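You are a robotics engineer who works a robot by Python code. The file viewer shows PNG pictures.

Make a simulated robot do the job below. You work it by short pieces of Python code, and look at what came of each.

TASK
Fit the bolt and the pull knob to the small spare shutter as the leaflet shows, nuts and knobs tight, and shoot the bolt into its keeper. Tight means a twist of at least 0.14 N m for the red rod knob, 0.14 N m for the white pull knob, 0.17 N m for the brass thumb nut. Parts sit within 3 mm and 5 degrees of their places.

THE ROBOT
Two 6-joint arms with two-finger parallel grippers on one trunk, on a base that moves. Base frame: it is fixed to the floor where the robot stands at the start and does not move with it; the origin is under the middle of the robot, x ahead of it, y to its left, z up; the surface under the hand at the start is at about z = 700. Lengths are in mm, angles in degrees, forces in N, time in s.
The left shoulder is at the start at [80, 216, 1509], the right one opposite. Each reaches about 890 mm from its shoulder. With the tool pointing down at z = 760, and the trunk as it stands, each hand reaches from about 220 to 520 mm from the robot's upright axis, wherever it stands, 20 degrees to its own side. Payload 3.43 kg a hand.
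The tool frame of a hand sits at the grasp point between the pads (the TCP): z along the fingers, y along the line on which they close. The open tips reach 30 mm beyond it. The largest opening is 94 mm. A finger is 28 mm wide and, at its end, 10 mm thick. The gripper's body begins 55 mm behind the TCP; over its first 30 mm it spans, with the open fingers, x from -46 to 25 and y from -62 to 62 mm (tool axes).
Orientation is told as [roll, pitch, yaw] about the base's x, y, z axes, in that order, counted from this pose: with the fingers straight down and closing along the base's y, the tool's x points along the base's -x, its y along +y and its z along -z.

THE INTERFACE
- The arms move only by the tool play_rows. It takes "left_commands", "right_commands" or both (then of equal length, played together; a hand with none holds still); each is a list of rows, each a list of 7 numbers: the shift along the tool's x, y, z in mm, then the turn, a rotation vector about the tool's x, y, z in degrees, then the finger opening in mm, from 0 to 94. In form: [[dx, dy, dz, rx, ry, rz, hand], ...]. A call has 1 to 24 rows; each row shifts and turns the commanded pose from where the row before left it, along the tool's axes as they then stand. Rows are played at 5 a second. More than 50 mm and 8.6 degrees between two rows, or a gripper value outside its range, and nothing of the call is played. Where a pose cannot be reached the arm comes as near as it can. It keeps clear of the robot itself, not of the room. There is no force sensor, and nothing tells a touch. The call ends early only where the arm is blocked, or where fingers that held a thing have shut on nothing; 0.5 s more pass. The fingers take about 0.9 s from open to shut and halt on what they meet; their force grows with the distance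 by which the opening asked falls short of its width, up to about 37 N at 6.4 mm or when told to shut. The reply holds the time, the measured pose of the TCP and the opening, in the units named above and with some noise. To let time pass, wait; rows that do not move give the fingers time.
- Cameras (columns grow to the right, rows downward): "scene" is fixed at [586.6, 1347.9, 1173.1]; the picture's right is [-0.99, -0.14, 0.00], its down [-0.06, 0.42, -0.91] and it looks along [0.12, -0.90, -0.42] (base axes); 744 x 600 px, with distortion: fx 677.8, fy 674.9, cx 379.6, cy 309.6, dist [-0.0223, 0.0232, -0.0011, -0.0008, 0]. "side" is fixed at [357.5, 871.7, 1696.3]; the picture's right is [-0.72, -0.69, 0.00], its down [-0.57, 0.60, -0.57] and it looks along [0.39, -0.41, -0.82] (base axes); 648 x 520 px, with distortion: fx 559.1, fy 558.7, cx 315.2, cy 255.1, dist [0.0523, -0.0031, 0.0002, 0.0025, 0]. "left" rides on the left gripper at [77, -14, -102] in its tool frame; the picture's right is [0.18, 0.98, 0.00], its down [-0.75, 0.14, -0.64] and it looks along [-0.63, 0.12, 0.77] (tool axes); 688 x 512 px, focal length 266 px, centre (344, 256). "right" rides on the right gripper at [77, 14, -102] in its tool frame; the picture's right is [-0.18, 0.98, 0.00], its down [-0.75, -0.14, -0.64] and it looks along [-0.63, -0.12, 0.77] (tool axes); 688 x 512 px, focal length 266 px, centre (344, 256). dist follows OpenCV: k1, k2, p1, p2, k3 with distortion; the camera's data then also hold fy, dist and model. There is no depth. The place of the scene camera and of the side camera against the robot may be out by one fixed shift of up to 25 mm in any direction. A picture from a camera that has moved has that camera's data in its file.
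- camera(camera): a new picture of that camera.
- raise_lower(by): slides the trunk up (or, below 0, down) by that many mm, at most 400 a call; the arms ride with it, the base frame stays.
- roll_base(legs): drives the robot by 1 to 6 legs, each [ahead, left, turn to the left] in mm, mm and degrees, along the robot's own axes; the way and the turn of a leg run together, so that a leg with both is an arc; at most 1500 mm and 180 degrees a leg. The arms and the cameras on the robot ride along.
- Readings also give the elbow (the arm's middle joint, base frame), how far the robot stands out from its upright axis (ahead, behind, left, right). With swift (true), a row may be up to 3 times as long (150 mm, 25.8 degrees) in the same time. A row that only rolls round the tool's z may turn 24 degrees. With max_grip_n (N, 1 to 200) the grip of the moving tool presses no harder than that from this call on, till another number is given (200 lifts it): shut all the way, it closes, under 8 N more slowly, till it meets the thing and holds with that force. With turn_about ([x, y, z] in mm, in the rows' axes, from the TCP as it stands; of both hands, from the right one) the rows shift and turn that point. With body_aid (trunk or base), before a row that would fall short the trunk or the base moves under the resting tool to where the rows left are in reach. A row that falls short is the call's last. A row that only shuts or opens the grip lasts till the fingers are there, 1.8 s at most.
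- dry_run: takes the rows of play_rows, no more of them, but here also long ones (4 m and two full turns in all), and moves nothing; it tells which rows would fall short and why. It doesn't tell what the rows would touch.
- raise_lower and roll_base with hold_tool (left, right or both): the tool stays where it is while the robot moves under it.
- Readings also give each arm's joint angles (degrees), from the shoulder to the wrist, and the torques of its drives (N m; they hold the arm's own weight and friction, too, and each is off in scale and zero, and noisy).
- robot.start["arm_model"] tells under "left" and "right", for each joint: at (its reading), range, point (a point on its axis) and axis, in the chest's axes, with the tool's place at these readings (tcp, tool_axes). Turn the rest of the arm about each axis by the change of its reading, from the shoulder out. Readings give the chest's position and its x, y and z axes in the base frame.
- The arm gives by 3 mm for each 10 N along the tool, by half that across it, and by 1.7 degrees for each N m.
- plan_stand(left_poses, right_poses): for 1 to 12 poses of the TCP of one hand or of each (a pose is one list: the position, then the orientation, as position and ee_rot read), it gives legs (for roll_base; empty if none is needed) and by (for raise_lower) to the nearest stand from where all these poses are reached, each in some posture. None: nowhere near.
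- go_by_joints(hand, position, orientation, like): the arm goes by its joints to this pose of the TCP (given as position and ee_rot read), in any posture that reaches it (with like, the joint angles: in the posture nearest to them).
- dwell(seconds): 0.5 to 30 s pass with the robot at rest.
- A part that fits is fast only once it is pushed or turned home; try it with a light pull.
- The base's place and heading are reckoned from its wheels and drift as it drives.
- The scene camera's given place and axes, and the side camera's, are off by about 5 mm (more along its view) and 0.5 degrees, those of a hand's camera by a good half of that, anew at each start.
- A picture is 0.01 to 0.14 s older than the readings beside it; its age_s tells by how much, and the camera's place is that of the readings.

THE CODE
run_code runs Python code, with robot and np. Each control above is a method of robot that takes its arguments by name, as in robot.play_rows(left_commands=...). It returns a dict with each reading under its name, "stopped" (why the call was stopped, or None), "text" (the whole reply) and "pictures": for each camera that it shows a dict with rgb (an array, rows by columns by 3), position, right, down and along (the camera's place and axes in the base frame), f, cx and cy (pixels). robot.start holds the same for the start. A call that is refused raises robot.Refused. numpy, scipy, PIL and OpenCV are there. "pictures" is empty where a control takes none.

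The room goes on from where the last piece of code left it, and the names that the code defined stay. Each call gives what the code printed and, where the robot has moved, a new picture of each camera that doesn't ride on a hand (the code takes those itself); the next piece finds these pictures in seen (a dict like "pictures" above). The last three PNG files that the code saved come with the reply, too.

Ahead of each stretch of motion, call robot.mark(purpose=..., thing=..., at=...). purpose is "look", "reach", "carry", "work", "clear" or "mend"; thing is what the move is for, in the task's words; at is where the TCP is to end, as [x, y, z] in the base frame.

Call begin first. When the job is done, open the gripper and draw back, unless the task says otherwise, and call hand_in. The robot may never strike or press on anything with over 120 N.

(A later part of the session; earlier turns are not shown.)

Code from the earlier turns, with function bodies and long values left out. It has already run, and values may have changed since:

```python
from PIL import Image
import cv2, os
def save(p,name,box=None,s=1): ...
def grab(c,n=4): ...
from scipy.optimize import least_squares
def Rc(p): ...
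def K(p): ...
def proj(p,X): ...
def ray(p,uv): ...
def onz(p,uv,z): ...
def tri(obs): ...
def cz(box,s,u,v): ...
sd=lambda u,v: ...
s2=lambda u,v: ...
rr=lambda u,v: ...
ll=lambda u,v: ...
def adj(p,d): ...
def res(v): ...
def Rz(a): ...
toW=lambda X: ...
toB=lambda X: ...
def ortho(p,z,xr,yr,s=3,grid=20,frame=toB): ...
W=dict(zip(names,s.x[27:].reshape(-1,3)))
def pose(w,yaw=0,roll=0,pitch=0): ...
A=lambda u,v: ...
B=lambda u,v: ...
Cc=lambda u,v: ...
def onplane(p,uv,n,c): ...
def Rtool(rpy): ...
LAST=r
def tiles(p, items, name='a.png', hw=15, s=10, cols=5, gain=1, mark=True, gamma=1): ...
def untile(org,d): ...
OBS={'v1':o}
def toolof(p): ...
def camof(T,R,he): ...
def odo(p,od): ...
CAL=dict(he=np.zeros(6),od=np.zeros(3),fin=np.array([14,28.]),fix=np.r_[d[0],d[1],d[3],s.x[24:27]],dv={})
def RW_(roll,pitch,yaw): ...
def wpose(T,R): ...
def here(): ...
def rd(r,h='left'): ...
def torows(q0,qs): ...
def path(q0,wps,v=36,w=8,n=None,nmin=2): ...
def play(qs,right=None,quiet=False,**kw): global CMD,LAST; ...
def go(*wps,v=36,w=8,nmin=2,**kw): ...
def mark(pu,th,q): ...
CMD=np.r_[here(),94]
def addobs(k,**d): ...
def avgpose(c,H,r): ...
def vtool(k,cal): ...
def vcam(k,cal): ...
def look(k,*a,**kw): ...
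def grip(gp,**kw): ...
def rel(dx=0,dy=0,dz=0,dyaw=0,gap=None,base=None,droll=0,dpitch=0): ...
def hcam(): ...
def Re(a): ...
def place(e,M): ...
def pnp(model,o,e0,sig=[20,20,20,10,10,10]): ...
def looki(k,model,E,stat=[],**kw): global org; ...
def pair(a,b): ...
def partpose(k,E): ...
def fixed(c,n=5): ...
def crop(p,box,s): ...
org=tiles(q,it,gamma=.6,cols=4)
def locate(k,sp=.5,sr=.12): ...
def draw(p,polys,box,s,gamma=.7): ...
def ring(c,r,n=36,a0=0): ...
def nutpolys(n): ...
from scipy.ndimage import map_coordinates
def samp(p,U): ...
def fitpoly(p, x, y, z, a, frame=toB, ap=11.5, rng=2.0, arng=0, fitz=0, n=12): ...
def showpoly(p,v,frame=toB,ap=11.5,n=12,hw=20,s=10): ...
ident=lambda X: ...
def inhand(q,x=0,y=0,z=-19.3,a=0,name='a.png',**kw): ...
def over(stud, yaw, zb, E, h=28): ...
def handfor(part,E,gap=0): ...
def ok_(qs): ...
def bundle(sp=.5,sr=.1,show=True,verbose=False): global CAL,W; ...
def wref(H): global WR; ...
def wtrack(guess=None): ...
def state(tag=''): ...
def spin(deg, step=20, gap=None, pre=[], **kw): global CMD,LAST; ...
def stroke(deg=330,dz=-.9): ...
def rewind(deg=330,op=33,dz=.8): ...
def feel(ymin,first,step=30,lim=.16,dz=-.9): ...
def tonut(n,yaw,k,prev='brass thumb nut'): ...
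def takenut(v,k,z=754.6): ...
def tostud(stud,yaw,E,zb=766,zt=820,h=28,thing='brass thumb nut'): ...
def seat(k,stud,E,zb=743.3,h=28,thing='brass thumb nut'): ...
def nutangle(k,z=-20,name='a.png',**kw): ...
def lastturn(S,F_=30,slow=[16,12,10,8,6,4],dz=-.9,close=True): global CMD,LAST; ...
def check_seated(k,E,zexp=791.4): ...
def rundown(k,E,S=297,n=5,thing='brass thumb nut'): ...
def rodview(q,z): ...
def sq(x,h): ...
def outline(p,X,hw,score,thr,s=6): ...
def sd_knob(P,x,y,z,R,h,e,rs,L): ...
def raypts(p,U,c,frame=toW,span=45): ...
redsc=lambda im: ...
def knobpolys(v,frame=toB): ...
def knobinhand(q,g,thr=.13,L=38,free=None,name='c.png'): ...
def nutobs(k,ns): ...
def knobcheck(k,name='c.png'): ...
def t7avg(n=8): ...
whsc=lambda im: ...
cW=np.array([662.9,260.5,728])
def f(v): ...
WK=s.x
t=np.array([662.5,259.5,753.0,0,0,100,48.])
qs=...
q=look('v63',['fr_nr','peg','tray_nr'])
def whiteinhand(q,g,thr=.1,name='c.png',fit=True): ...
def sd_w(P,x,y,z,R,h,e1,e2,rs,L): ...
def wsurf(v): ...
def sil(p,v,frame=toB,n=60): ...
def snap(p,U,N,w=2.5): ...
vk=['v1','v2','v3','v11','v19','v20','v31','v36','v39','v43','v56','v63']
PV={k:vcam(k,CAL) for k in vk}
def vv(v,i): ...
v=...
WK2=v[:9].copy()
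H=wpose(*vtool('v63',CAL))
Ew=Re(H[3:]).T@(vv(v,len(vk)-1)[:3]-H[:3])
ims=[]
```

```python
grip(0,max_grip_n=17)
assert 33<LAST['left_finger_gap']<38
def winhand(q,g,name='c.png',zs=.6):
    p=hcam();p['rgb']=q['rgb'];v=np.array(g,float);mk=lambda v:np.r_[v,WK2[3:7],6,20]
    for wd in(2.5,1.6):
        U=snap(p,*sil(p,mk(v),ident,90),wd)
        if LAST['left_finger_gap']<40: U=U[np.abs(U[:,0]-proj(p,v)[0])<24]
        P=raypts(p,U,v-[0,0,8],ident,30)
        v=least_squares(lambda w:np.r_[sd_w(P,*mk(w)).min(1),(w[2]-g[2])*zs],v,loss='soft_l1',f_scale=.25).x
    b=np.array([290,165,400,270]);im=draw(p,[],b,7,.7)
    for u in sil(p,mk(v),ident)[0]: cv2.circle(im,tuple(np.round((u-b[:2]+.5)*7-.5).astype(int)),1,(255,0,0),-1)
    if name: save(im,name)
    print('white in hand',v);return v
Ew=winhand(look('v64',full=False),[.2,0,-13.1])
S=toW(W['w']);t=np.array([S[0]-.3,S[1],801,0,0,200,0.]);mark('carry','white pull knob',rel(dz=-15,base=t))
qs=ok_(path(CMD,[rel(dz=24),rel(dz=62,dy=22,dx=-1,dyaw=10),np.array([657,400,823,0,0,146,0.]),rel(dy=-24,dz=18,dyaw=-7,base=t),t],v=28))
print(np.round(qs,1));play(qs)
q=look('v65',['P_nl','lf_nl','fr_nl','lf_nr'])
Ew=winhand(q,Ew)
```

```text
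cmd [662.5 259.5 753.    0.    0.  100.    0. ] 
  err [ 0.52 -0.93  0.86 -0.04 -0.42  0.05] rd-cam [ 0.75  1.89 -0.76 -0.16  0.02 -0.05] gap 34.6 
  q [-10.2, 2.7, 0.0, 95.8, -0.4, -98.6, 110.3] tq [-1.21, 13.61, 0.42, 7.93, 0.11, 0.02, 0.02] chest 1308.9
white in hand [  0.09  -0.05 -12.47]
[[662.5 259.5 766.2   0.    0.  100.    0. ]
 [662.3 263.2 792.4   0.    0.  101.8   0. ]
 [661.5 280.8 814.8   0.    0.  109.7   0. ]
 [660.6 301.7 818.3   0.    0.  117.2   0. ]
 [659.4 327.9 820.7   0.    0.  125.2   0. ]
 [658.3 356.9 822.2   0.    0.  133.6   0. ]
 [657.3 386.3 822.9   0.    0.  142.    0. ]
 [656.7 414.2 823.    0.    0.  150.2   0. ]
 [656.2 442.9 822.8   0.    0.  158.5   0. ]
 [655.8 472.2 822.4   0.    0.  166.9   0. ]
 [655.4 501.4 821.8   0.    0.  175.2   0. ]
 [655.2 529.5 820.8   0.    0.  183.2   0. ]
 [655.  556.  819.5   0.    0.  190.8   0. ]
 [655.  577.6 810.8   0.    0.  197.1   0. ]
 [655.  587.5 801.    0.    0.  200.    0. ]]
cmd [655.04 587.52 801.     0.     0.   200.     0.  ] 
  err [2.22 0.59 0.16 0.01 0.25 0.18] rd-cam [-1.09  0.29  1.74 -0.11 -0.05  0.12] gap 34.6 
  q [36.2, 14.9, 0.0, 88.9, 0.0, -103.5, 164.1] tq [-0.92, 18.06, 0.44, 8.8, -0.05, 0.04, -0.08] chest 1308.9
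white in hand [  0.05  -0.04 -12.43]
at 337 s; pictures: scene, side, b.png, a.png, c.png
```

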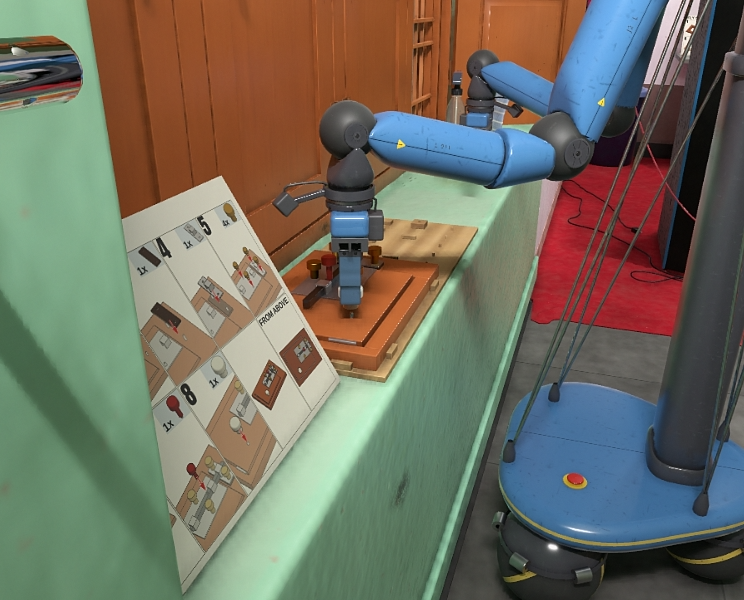

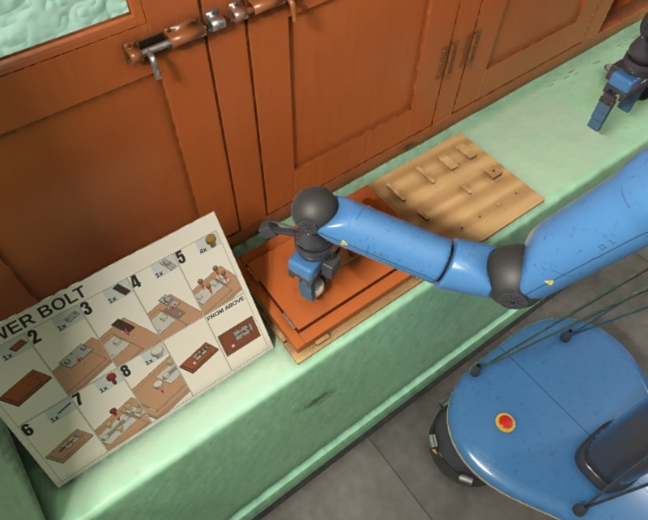

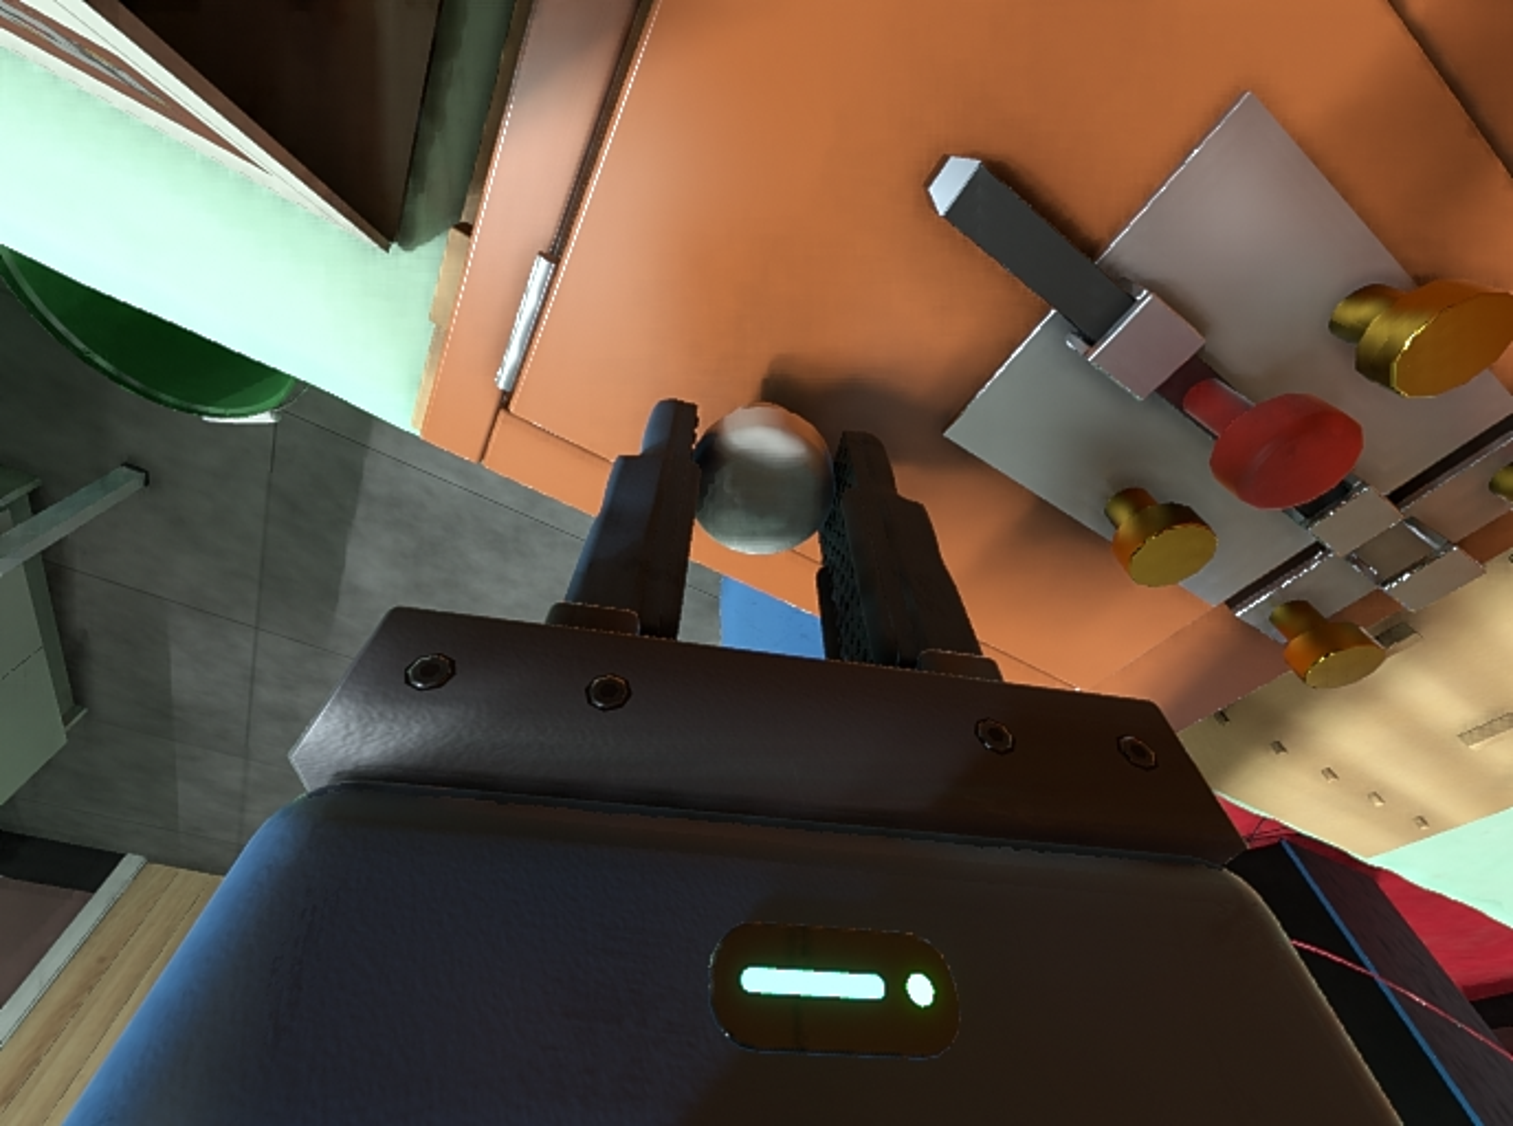

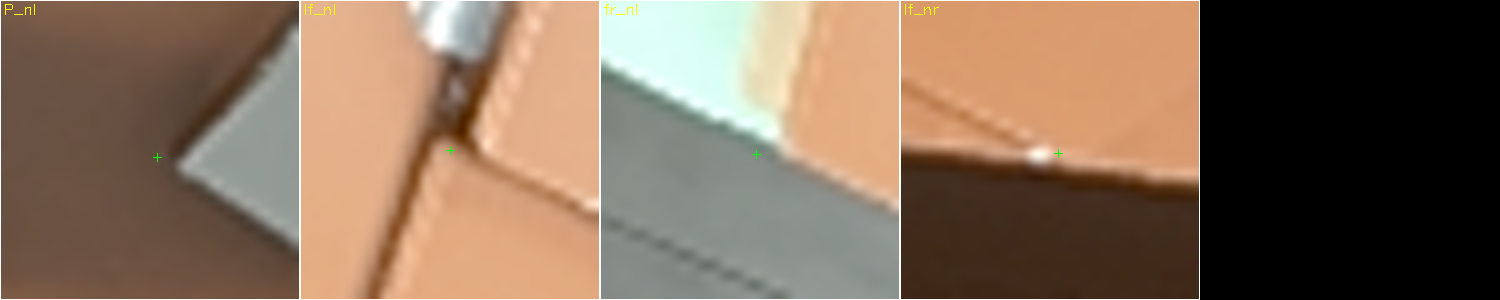

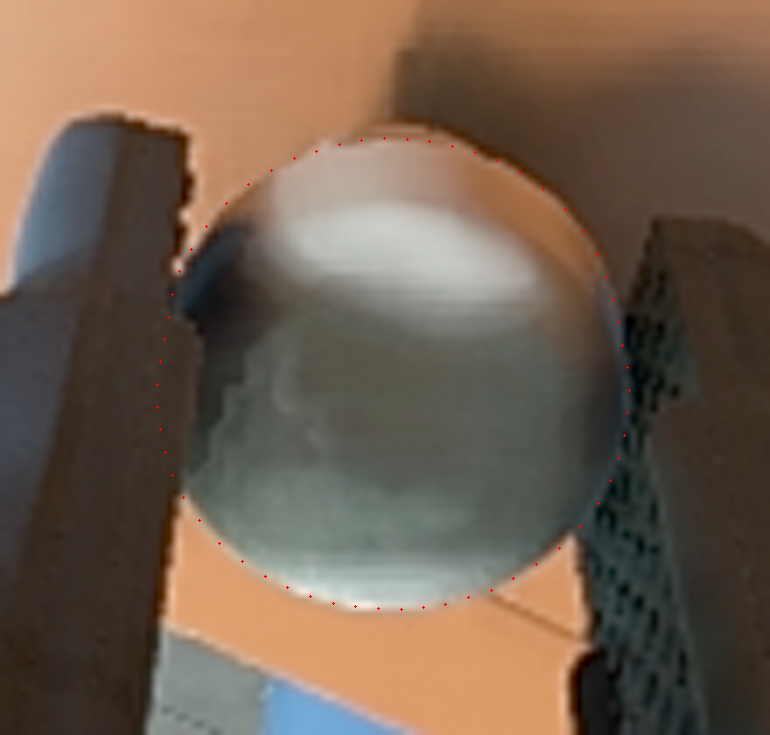

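```python
o65=untile(org,dict(P_nl=(175,165),lf_nl=(472,151),fr_nl=(778,150)))
W['P_fl']=toB(np.array([774.6,537.7,740.5]))
rows=[];ORG={}
for k in ['v52','v56','v58','v65']:
    q=vcam(k,CAL);it={n:proj(q,W[n]) for n in ['w','P_nl','P_fl','lf_nl','fr_nl']}
    ORG[k]=tiles(q,it,gamma=.7);rows.append(np.array(Image.open('a.png')))
save(np.vstack(rows),'a.png');print(ORG)
ps=fixed('scene',12);u=proj(ps,W['w']).astype(int);bb=np.array([u[0]-20,u[1]-28,u[0]+20,u[1]+12])
pd=fixed('side',12);u=proj(pd,W['w']).astype(int);b2=np.array([u[0]-20,u[1]-28,u[0]+20,u[1]+12])
pl=[toB(ring(S,3)),toB(ring(S+[0,0,11.5],11.2))]
save(np.hstack([draw(ps,pl,bb,16),draw(ps,[],bb,16),draw(pd,pl,b2,16)]),'c.png')
```

```text
{'v52': {'w': (423, 264, 0, 0, 10), 'P_nl': (418, 191, 300, 0, 10), 'P_fl': (246, 162, 600, 0, 10), 'lf_nl': (432, 314, 900, 0, 10), 'fr_nl': (447, 326, 1200, 0, 10)}, 'v56': {'w': (194, 209, 0, 0, 10), 'P_nl': (260, 197, 300, 0, 10), 'P_fl': (280, 61, 600, 0, 10), 'lf_nl': (119, 222, 900, 0, 10), 'fr_nl': (101, 236, 1200, 0, 10)}, 'v58': {'w': (139, 139, 0, 0, 10), 'P_nl': (232, 167, 300, 0, 10), 'P_fl': (337, 48, 600, 0, 10), 'lf_nl': (2, 97, 900, 0, 10)}, 'v65': {'w': (330, 177, 0, 0, 10), 'P_nl': (411, 181, 300, 0, 10), 'P_fl': (549, 24, 600, 0, 10), 'lf_nl': (214, 172, 900, 0, 10), 'fr_nl': (173, 184, 1200, 0, 10)}}
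at 337 s; pictures: a.png, c.png
```

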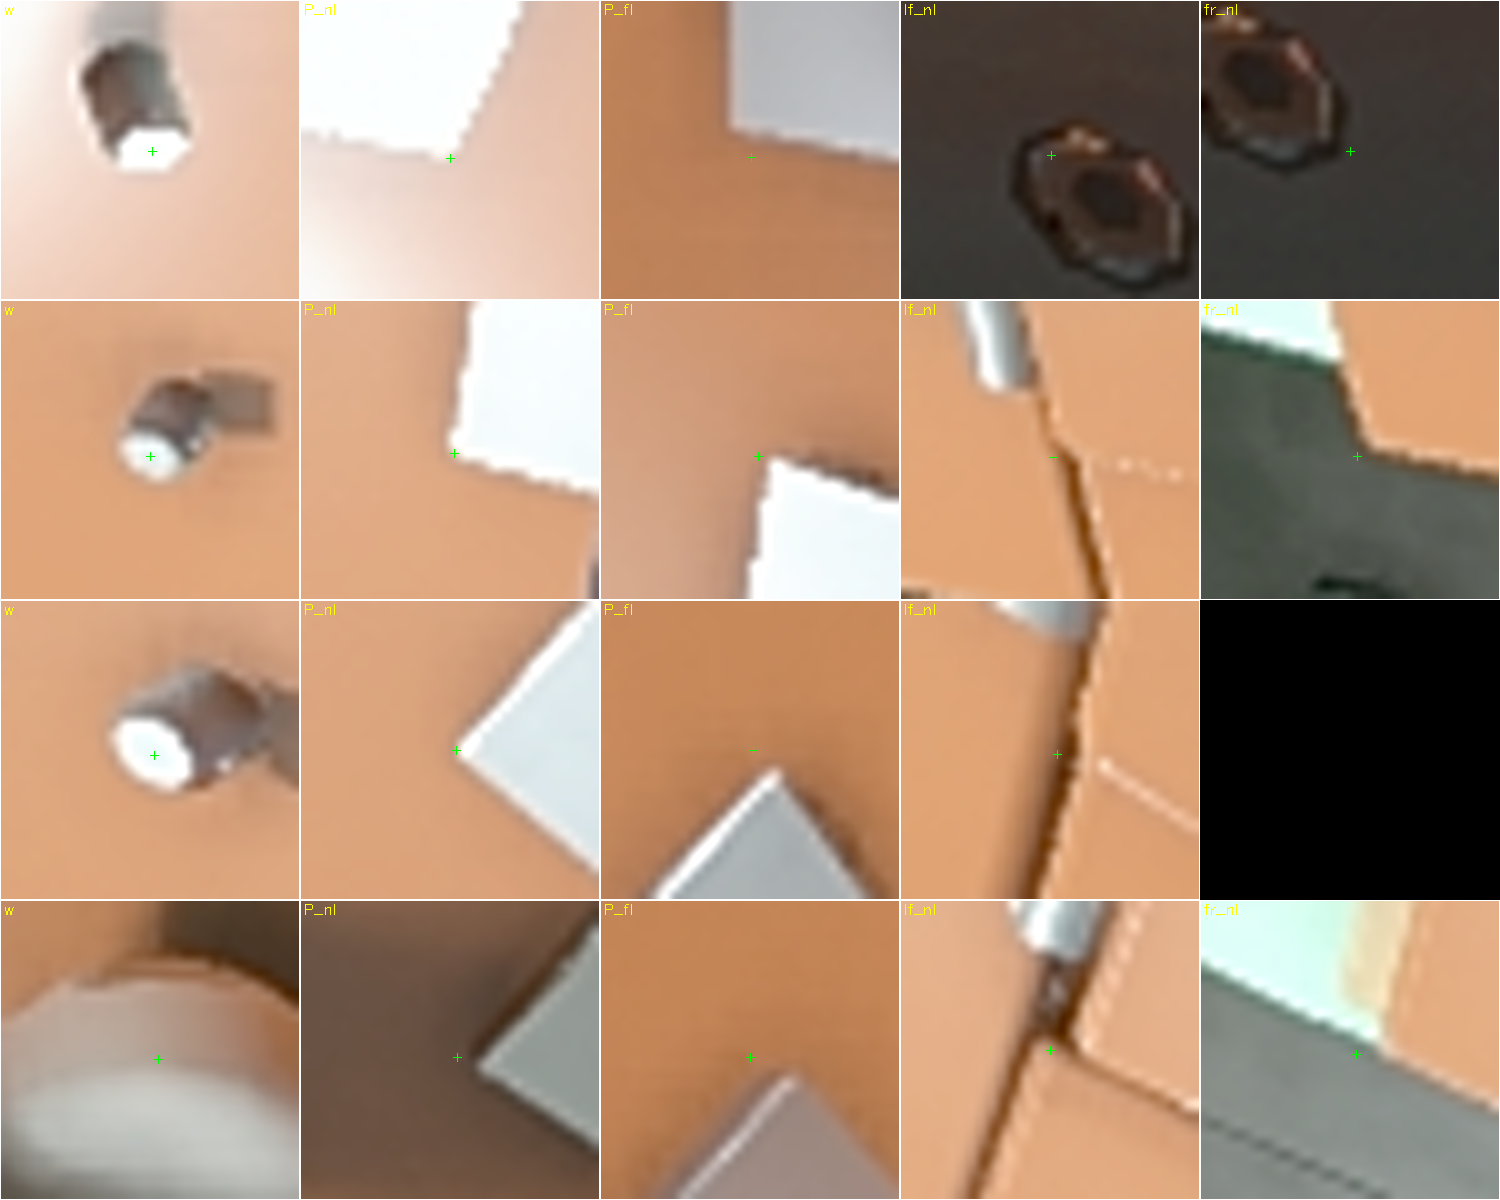

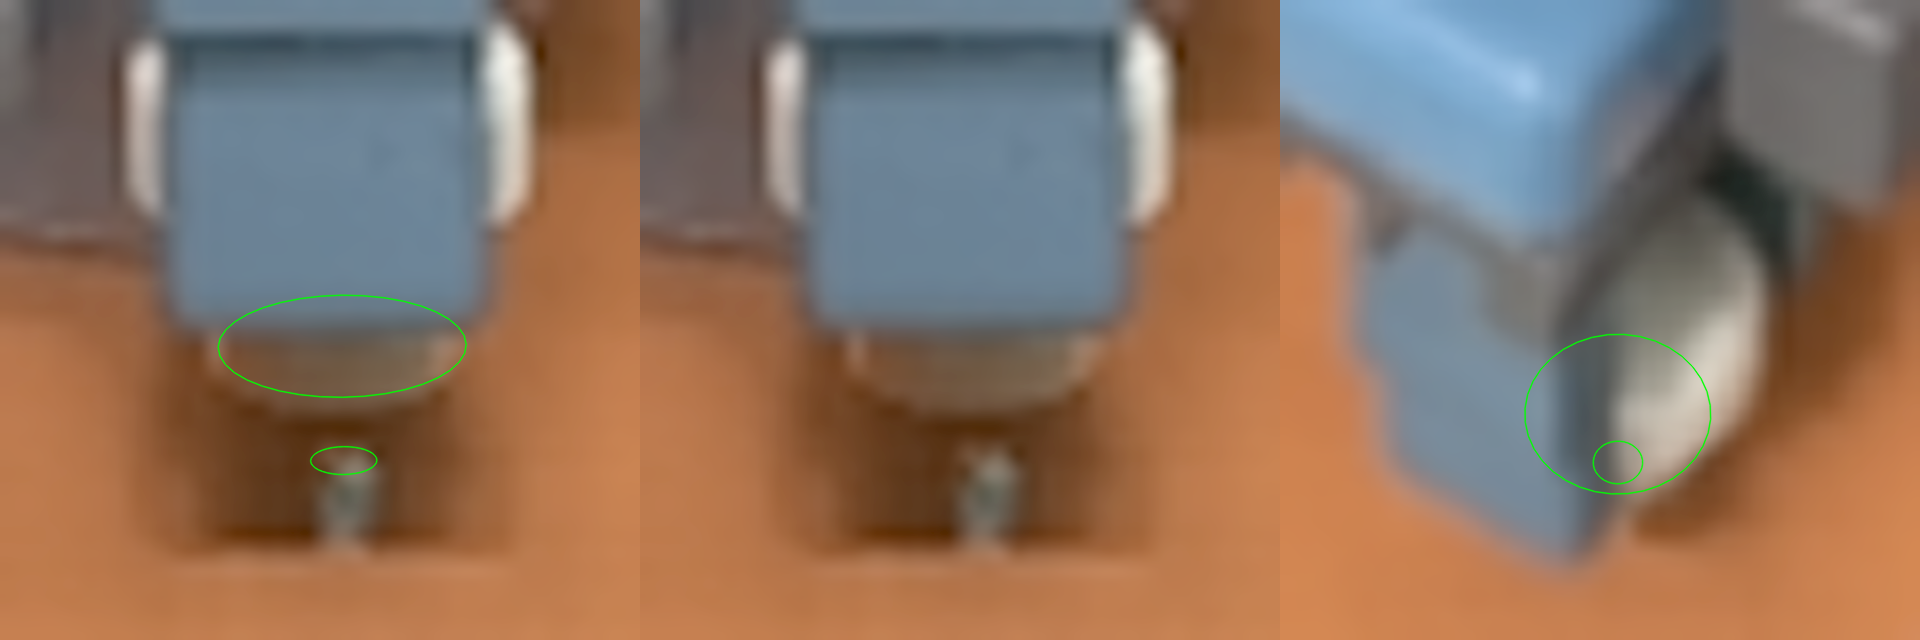

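```python
a56=untile(ORG['v56'],dict(P_fl=(768,156),lf_nl=(1077,158),fr_nl=(1368,148),w=(151,157),P_nl=(450,156)));a58=untile(ORG['v58'],dict(P_fl=(776,168),lf_nl=(1080,160),w=(153,153),P_nl=(455,151)));a52=untile(ORG['v52'],dict(P_fl=(728,130)))
for n,z in [('P_fl',741),('lf_nl',738),('fr_nl',732),('w',746),('P_nl',741)]:
    print(n,[toW(onz(vcam(k,CAL),a[n],z)) for k,a in [('v56',a56),('v58',a58),('v52',a52)] if n in a])
W['P_fl']=np.mean([onz(vcam(k,CAL),a['P_fl'],741) for k,a in [('v56',a56),('v58',a58),('v52',a52)]],0)
W['lf2']=np.mean([onz(vcam(k,CAL),a['lf_nl'],738) for k,a in [('v56',a56),('v58',a58)]],0);W['fr2']=onz(vcam('v56',CAL),a56['fr_nl'],732)
OBS['v65']=dict(P_nl=o65['P_nl'],lf2=o65['lf_nl'],fr2=o65['fr_nl'],P_fl=untile(ORG['v65'],dict(P_fl=(794,170)))['P_fl'])
im=nutobs('v65',['pn','kn']);save(im,'a.png')
H=locate('v65',sp=1.2,sr=.15);bot=place(H,Ew-[0,0,32]);print(H,'bottom',bot,'to stud',S-bot)
ps=fixed('scene',12);u=proj(ps,W['w']).astype(int);bb=np.array([u[0]-20,u[1]-32,u[0]+20,u[1]+8])
im=draw(ps,[toB(ring(S,3))],bb,20)
for u in sil(ps,np.r_[place(H,Ew),WK2[3:]])[0]: cv2.circle(im,tuple(np.round((u-bb[:2]+.5)*20-.5).astype(int)),2,(255,0,0),-1)
save(im,'c.png')
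```

```text
P_fl [array([774.83, 537.08, 741.  ]), array([774.98, 536.36, 741.  ]), array([775.65, 536.13, 741.  ])]
lf_nl [array([616.51, 652.12, 738.  ]), array([616.55, 653.31, 738.  ])]
fr_nl [array([588.99, 676.44, 732.  ])]
w [array([655.37, 587.4 , 746.  ]), array([655.52, 587.57, 746.  ])]
P_nl [array([678.71, 537.86, 741.  ]), array([678.93, 537.73, 741.  ])]
pn [ 0.15 -1.62] 1.43
kn [ 0.5  -0.37] 1.42
v65 pose-cmd [   0.76    0.85   -0.02    0.03    0.27 -359.76] res px [-1.  -0.2  1.3  0.7  0.1  0.1  0.3 -0.6 -0.7 -0.1 -0.1  0.9]
[ 655.8   588.37  800.98    0.03    0.27 -159.76] bottom [655.94 588.43 756.55] to stud [ -0.61  -0.91 -10.69]
at 337 s; pictures: a.png, c.png
```

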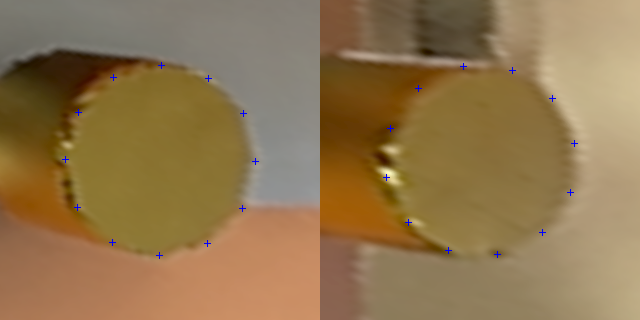

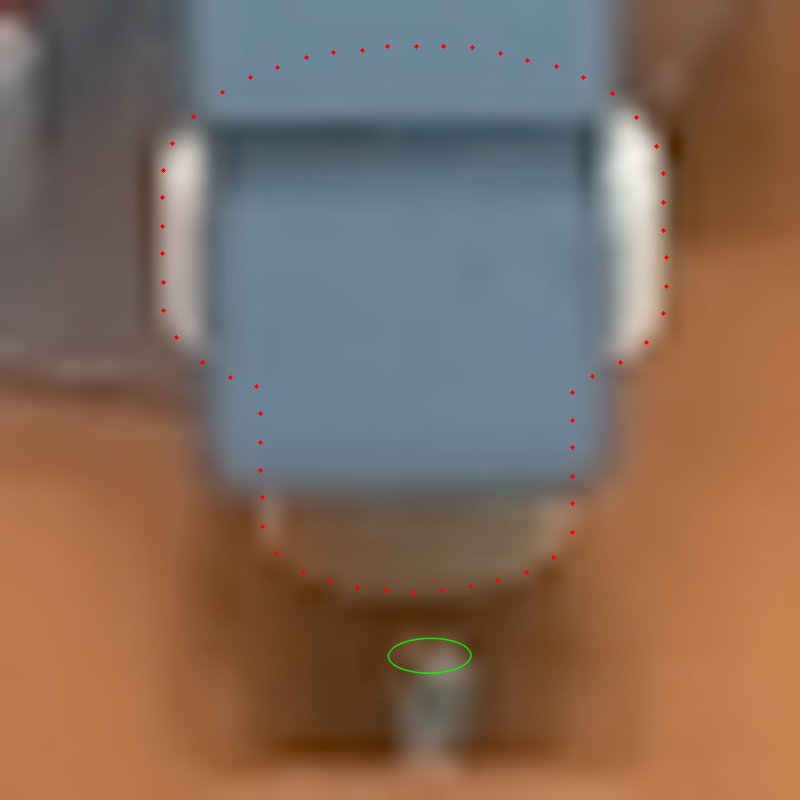

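```python
wref(H)
a=rel(dx=-.7,dy=-.8);dz=-16.5;mark('carry','white pull knob',rel(dz=dz,base=a))
play([rel(dx=-.42,dy=-.48,dz=dz*.14)]+[rel(dz=dz*f,base=a) for f in (.4,.6,.73,.82,.89,.95,1)])
T,lag,t7=state('seated')
def wcheck(k):
    q=look(k,['P_nl','P_fl','lf2','fr2'],full=False);e=winhand(q,Ew,name='b.png')
    ps=fixed('scene',10);u=proj(ps,W['w']).astype(int);bb=np.array([u[0]-20,u[1]-26,u[0]+20,u[1]+14])
    save(np.hstack([draw(ps,[toB(ring([S[0],S[1],z],11.2)) for z in (738,742)],bb,18),draw(ps,[],bb,18)]),'c.png');return e
e=wcheck('v66');print('bottom',T[2]+e[2]-32)
```

```text
cmd [654.34 586.72 784.5    0.     0.   200.     0.  ] 
  err [ 2.42 -0.43  1.53 -0.09  0.41  0.05] rd-cam [-1.05  0.71  1.87 -0.11 -0.01 -0.05] gap 34.6 
  q [36.2, 14.3, 0.0, 87.1, 0.0, -100.9, 164.0] tq [-0.07, 14.91, 0.38, 6.43, 0.01, -0.43, -0.04] chest 1308.9
seated yaw 200 z 787.20 cmdz 784.50 xy-cmd [ 0.4 -0.6] rd dz 2.5 lag 0.02 t7 -0.04 t2,t4 [14.91, 6.43] gap 34.6
white in hand [ -0.21  -0.05 -12.56]
bottom 742.6329013404118
at 339 s; pictures: scene, side, a.png, b.png, c.png
```

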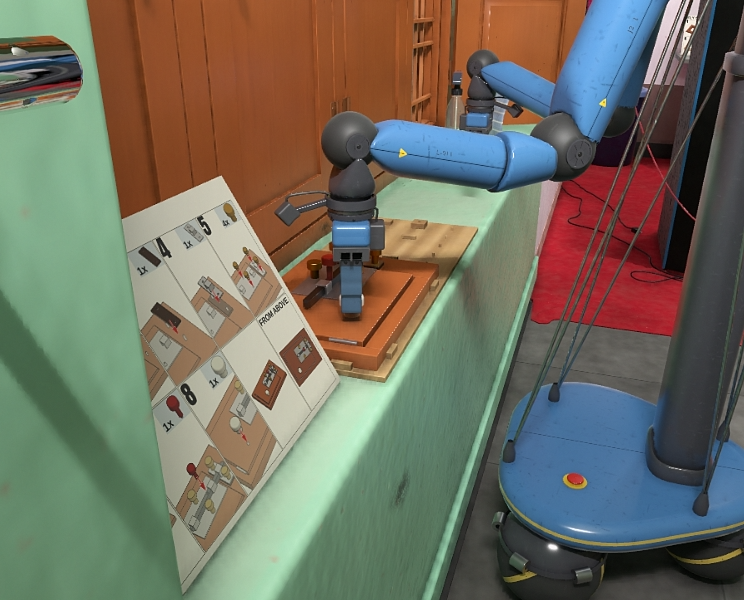

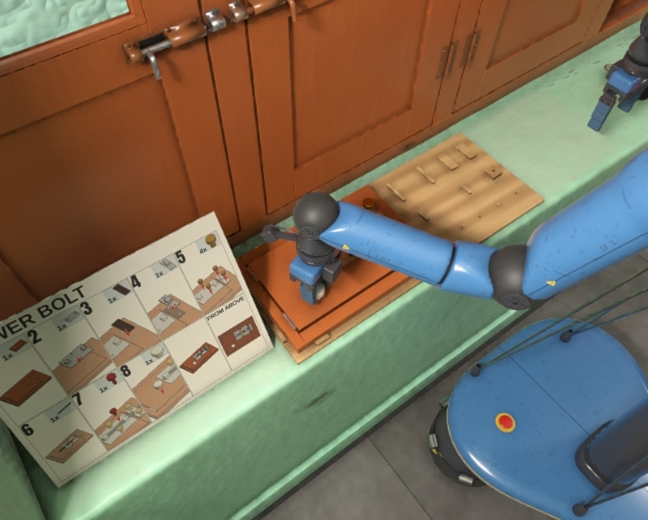

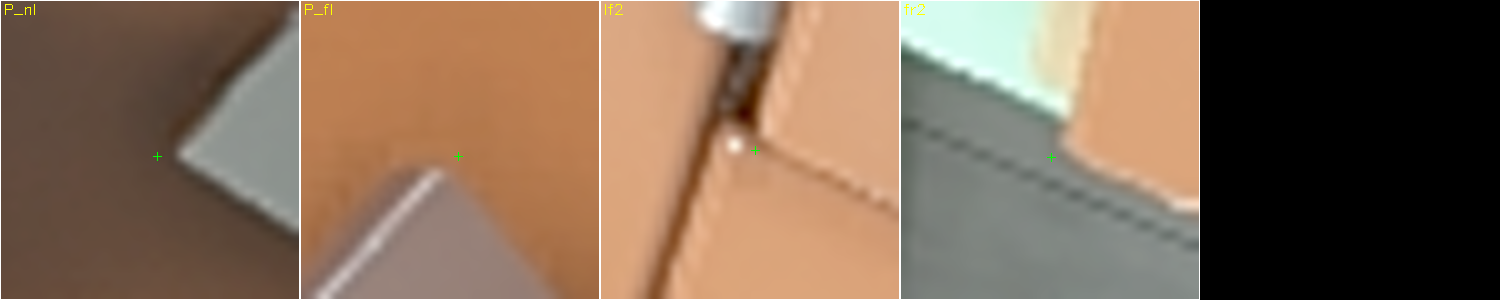

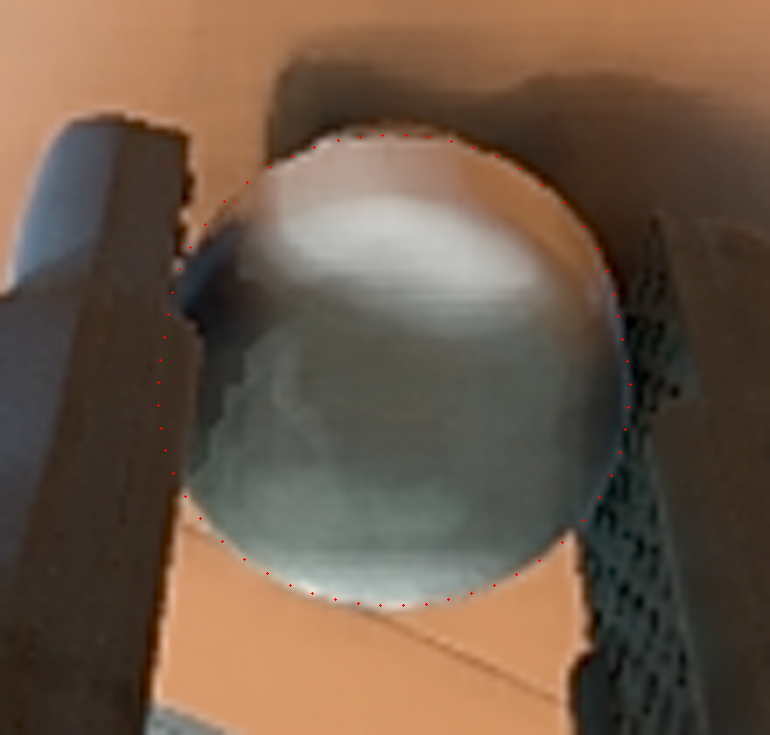

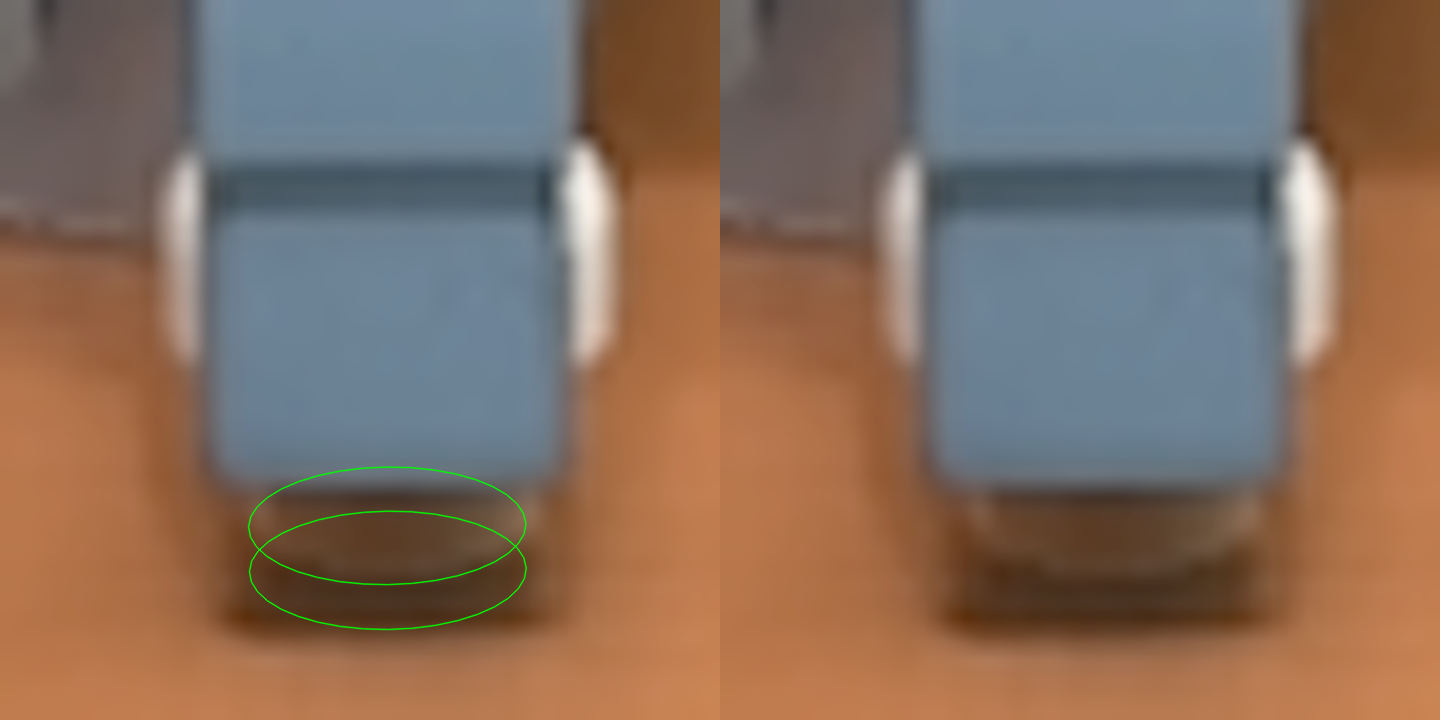

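```python
mark('work','white pull knob',rel(dz=-1));z0=T[2]
spin(-330,23.6,pre=[rel(dx=.25,dy=.25,dz=.1)]);T,lag,t7=state('stroke 1')
e=wcheck('v67');print('bottom',T[2]+e[2]-32)
if z0-T[2]>.5:
    spin(330,23.6,pre=[rel(gap=46),rel(gap=46,dz=.8)]);T,lag,t7=state('open')
    e=winhand(look('v68',full=False),[0,0,-12.5],name=None,zs=.2);assert np.hypot(e[0],e[1])<2
    spin(-330,23.6,pre=[rel(gap=0),rel(dz=-1.0,gap=0)]);T,lag,t7=state('stroke 2')
    e=wcheck('v69');print('bottom',T[2]+e[2]-32)
```

```text
stroke 1 yaw -130 z 786.14 cmdz 784.60 xy-cmd [ 0.17 -0.12] rd dz 2.0 lag 0.08 t7 -0.06 t2,t4 [16.69, 7.92] gap 34.6
white in hand [ -0.32  -0.07 -12.76]
bottom 741.3863967512142
open yaw 200 z 786.09 cmdz 785.40 xy-cmd [ 2.22 -1.22] rd dz 0.2 lag 0.08 t7 0.01 t2,t4 [19.34, 8.23] gap 46.0
white in hand [ -0.07  -0.43 -12.64]
stroke 2 yaw -130 z 785.01 cmdz 784.40 xy-cmd [1.26 0.13] rd dz 1.1 lag -0.13 t7 -0.05 t2,t4 [20.06, 8.8] gap 34.4
white in hand [ -0.49   0.07 -12.44]
bottom 740.5662275057284
at 352 s; pictures: scene, side, a.png, b.png, c.png
```

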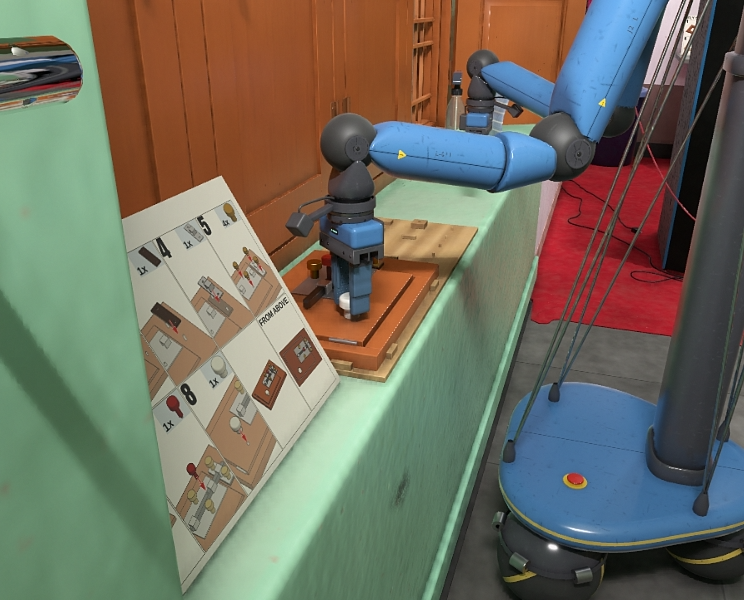

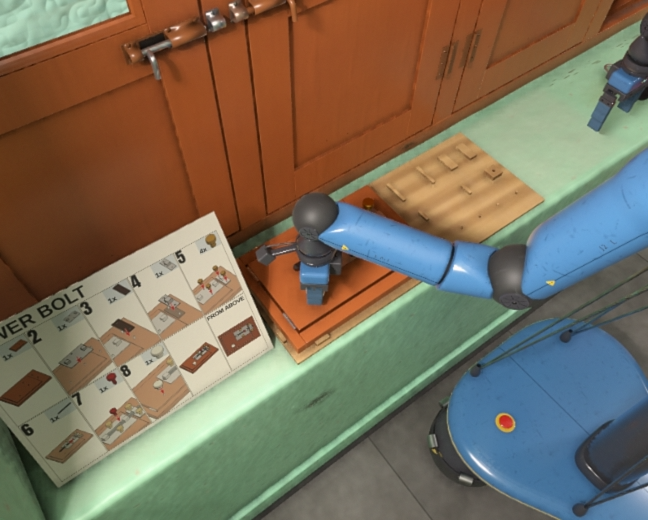

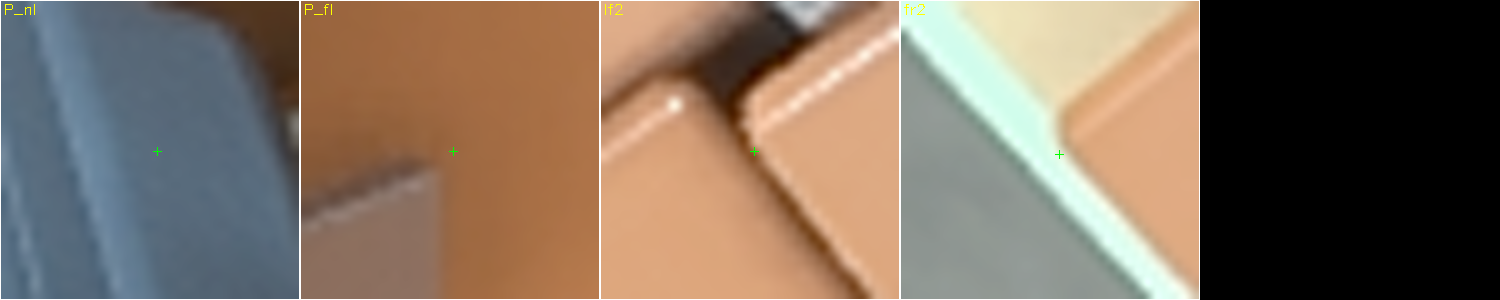

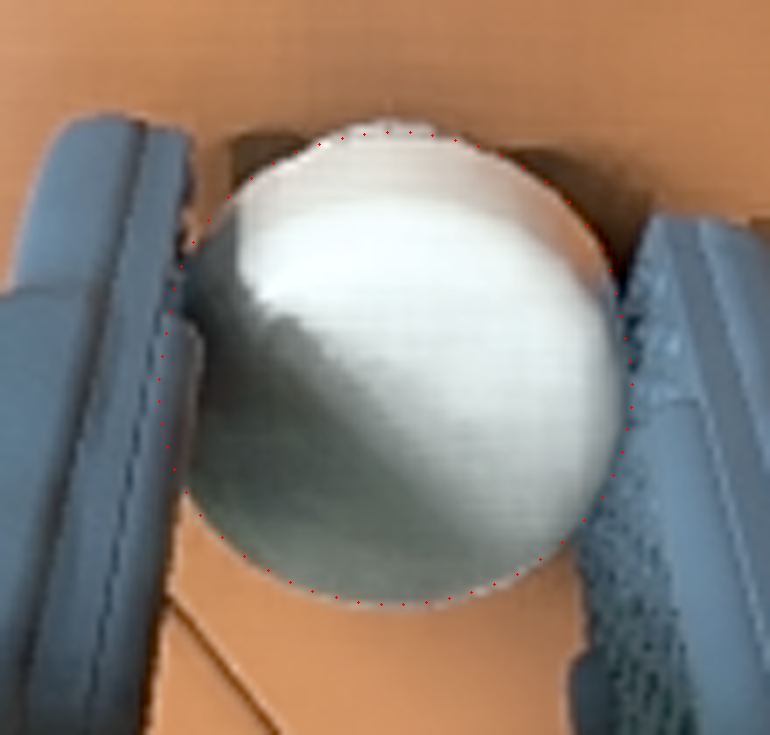

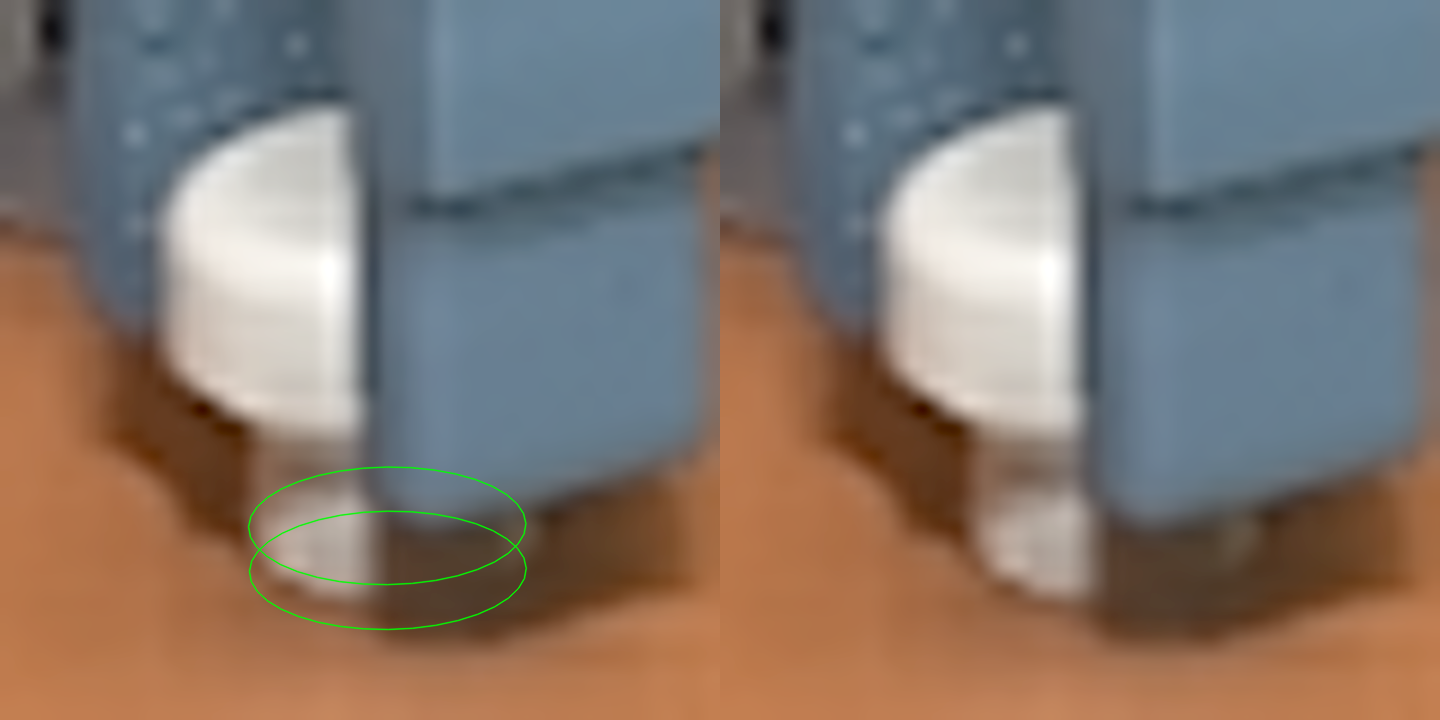

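```python
for i in (3,4):
    spin(330,23.6,pre=[rel(gap=46),rel(gap=46,dz=.1)])
    spin(-330,23.6,pre=[rel(gap=0),rel(dz=-1.0,gap=0)]);T,lag,t7=state('stroke %d'%i)
    if t7<-.17: break
else:
    spin(330,23.6,pre=[rel(gap=46),rel(gap=46,dz=.1)])
    lastturn(165,F_=18,dz=-.5);T,lag,t7=state('stroke 5')
e=wcheck('v70');print('bottom',T[2]+e[2]-32)
```

```text
stroke 3 yaw -130 z 784.88 cmdz 783.50 xy-cmd [ 1.39 -0.55] rd dz 1.7 lag -0.16 t7 -0.11 t2,t4 [15.19, 7.66] gap 34.4
stroke 4 yaw -130 z 783.45 cmdz 782.60 xy-cmd [ 0.97 -0.29] rd dz 0.2 lag -0.20 t7 -0.04 t2,t4 [17.72, 8.48] gap 34.8
stroke 5 yaw 35 z 783.23 cmdz 782.20 xy-cmd [-0.38 -0.11] rd dz 1.2 lag 0.58 t7 -0.43 t2,t4 [18.4, 7.69] gap 34.3
white in hand [ -0.03  -0.   -12.93]
bottom 738.2954007048291
at 378 s; pictures: scene, side, a.png, b.png, c.png
```

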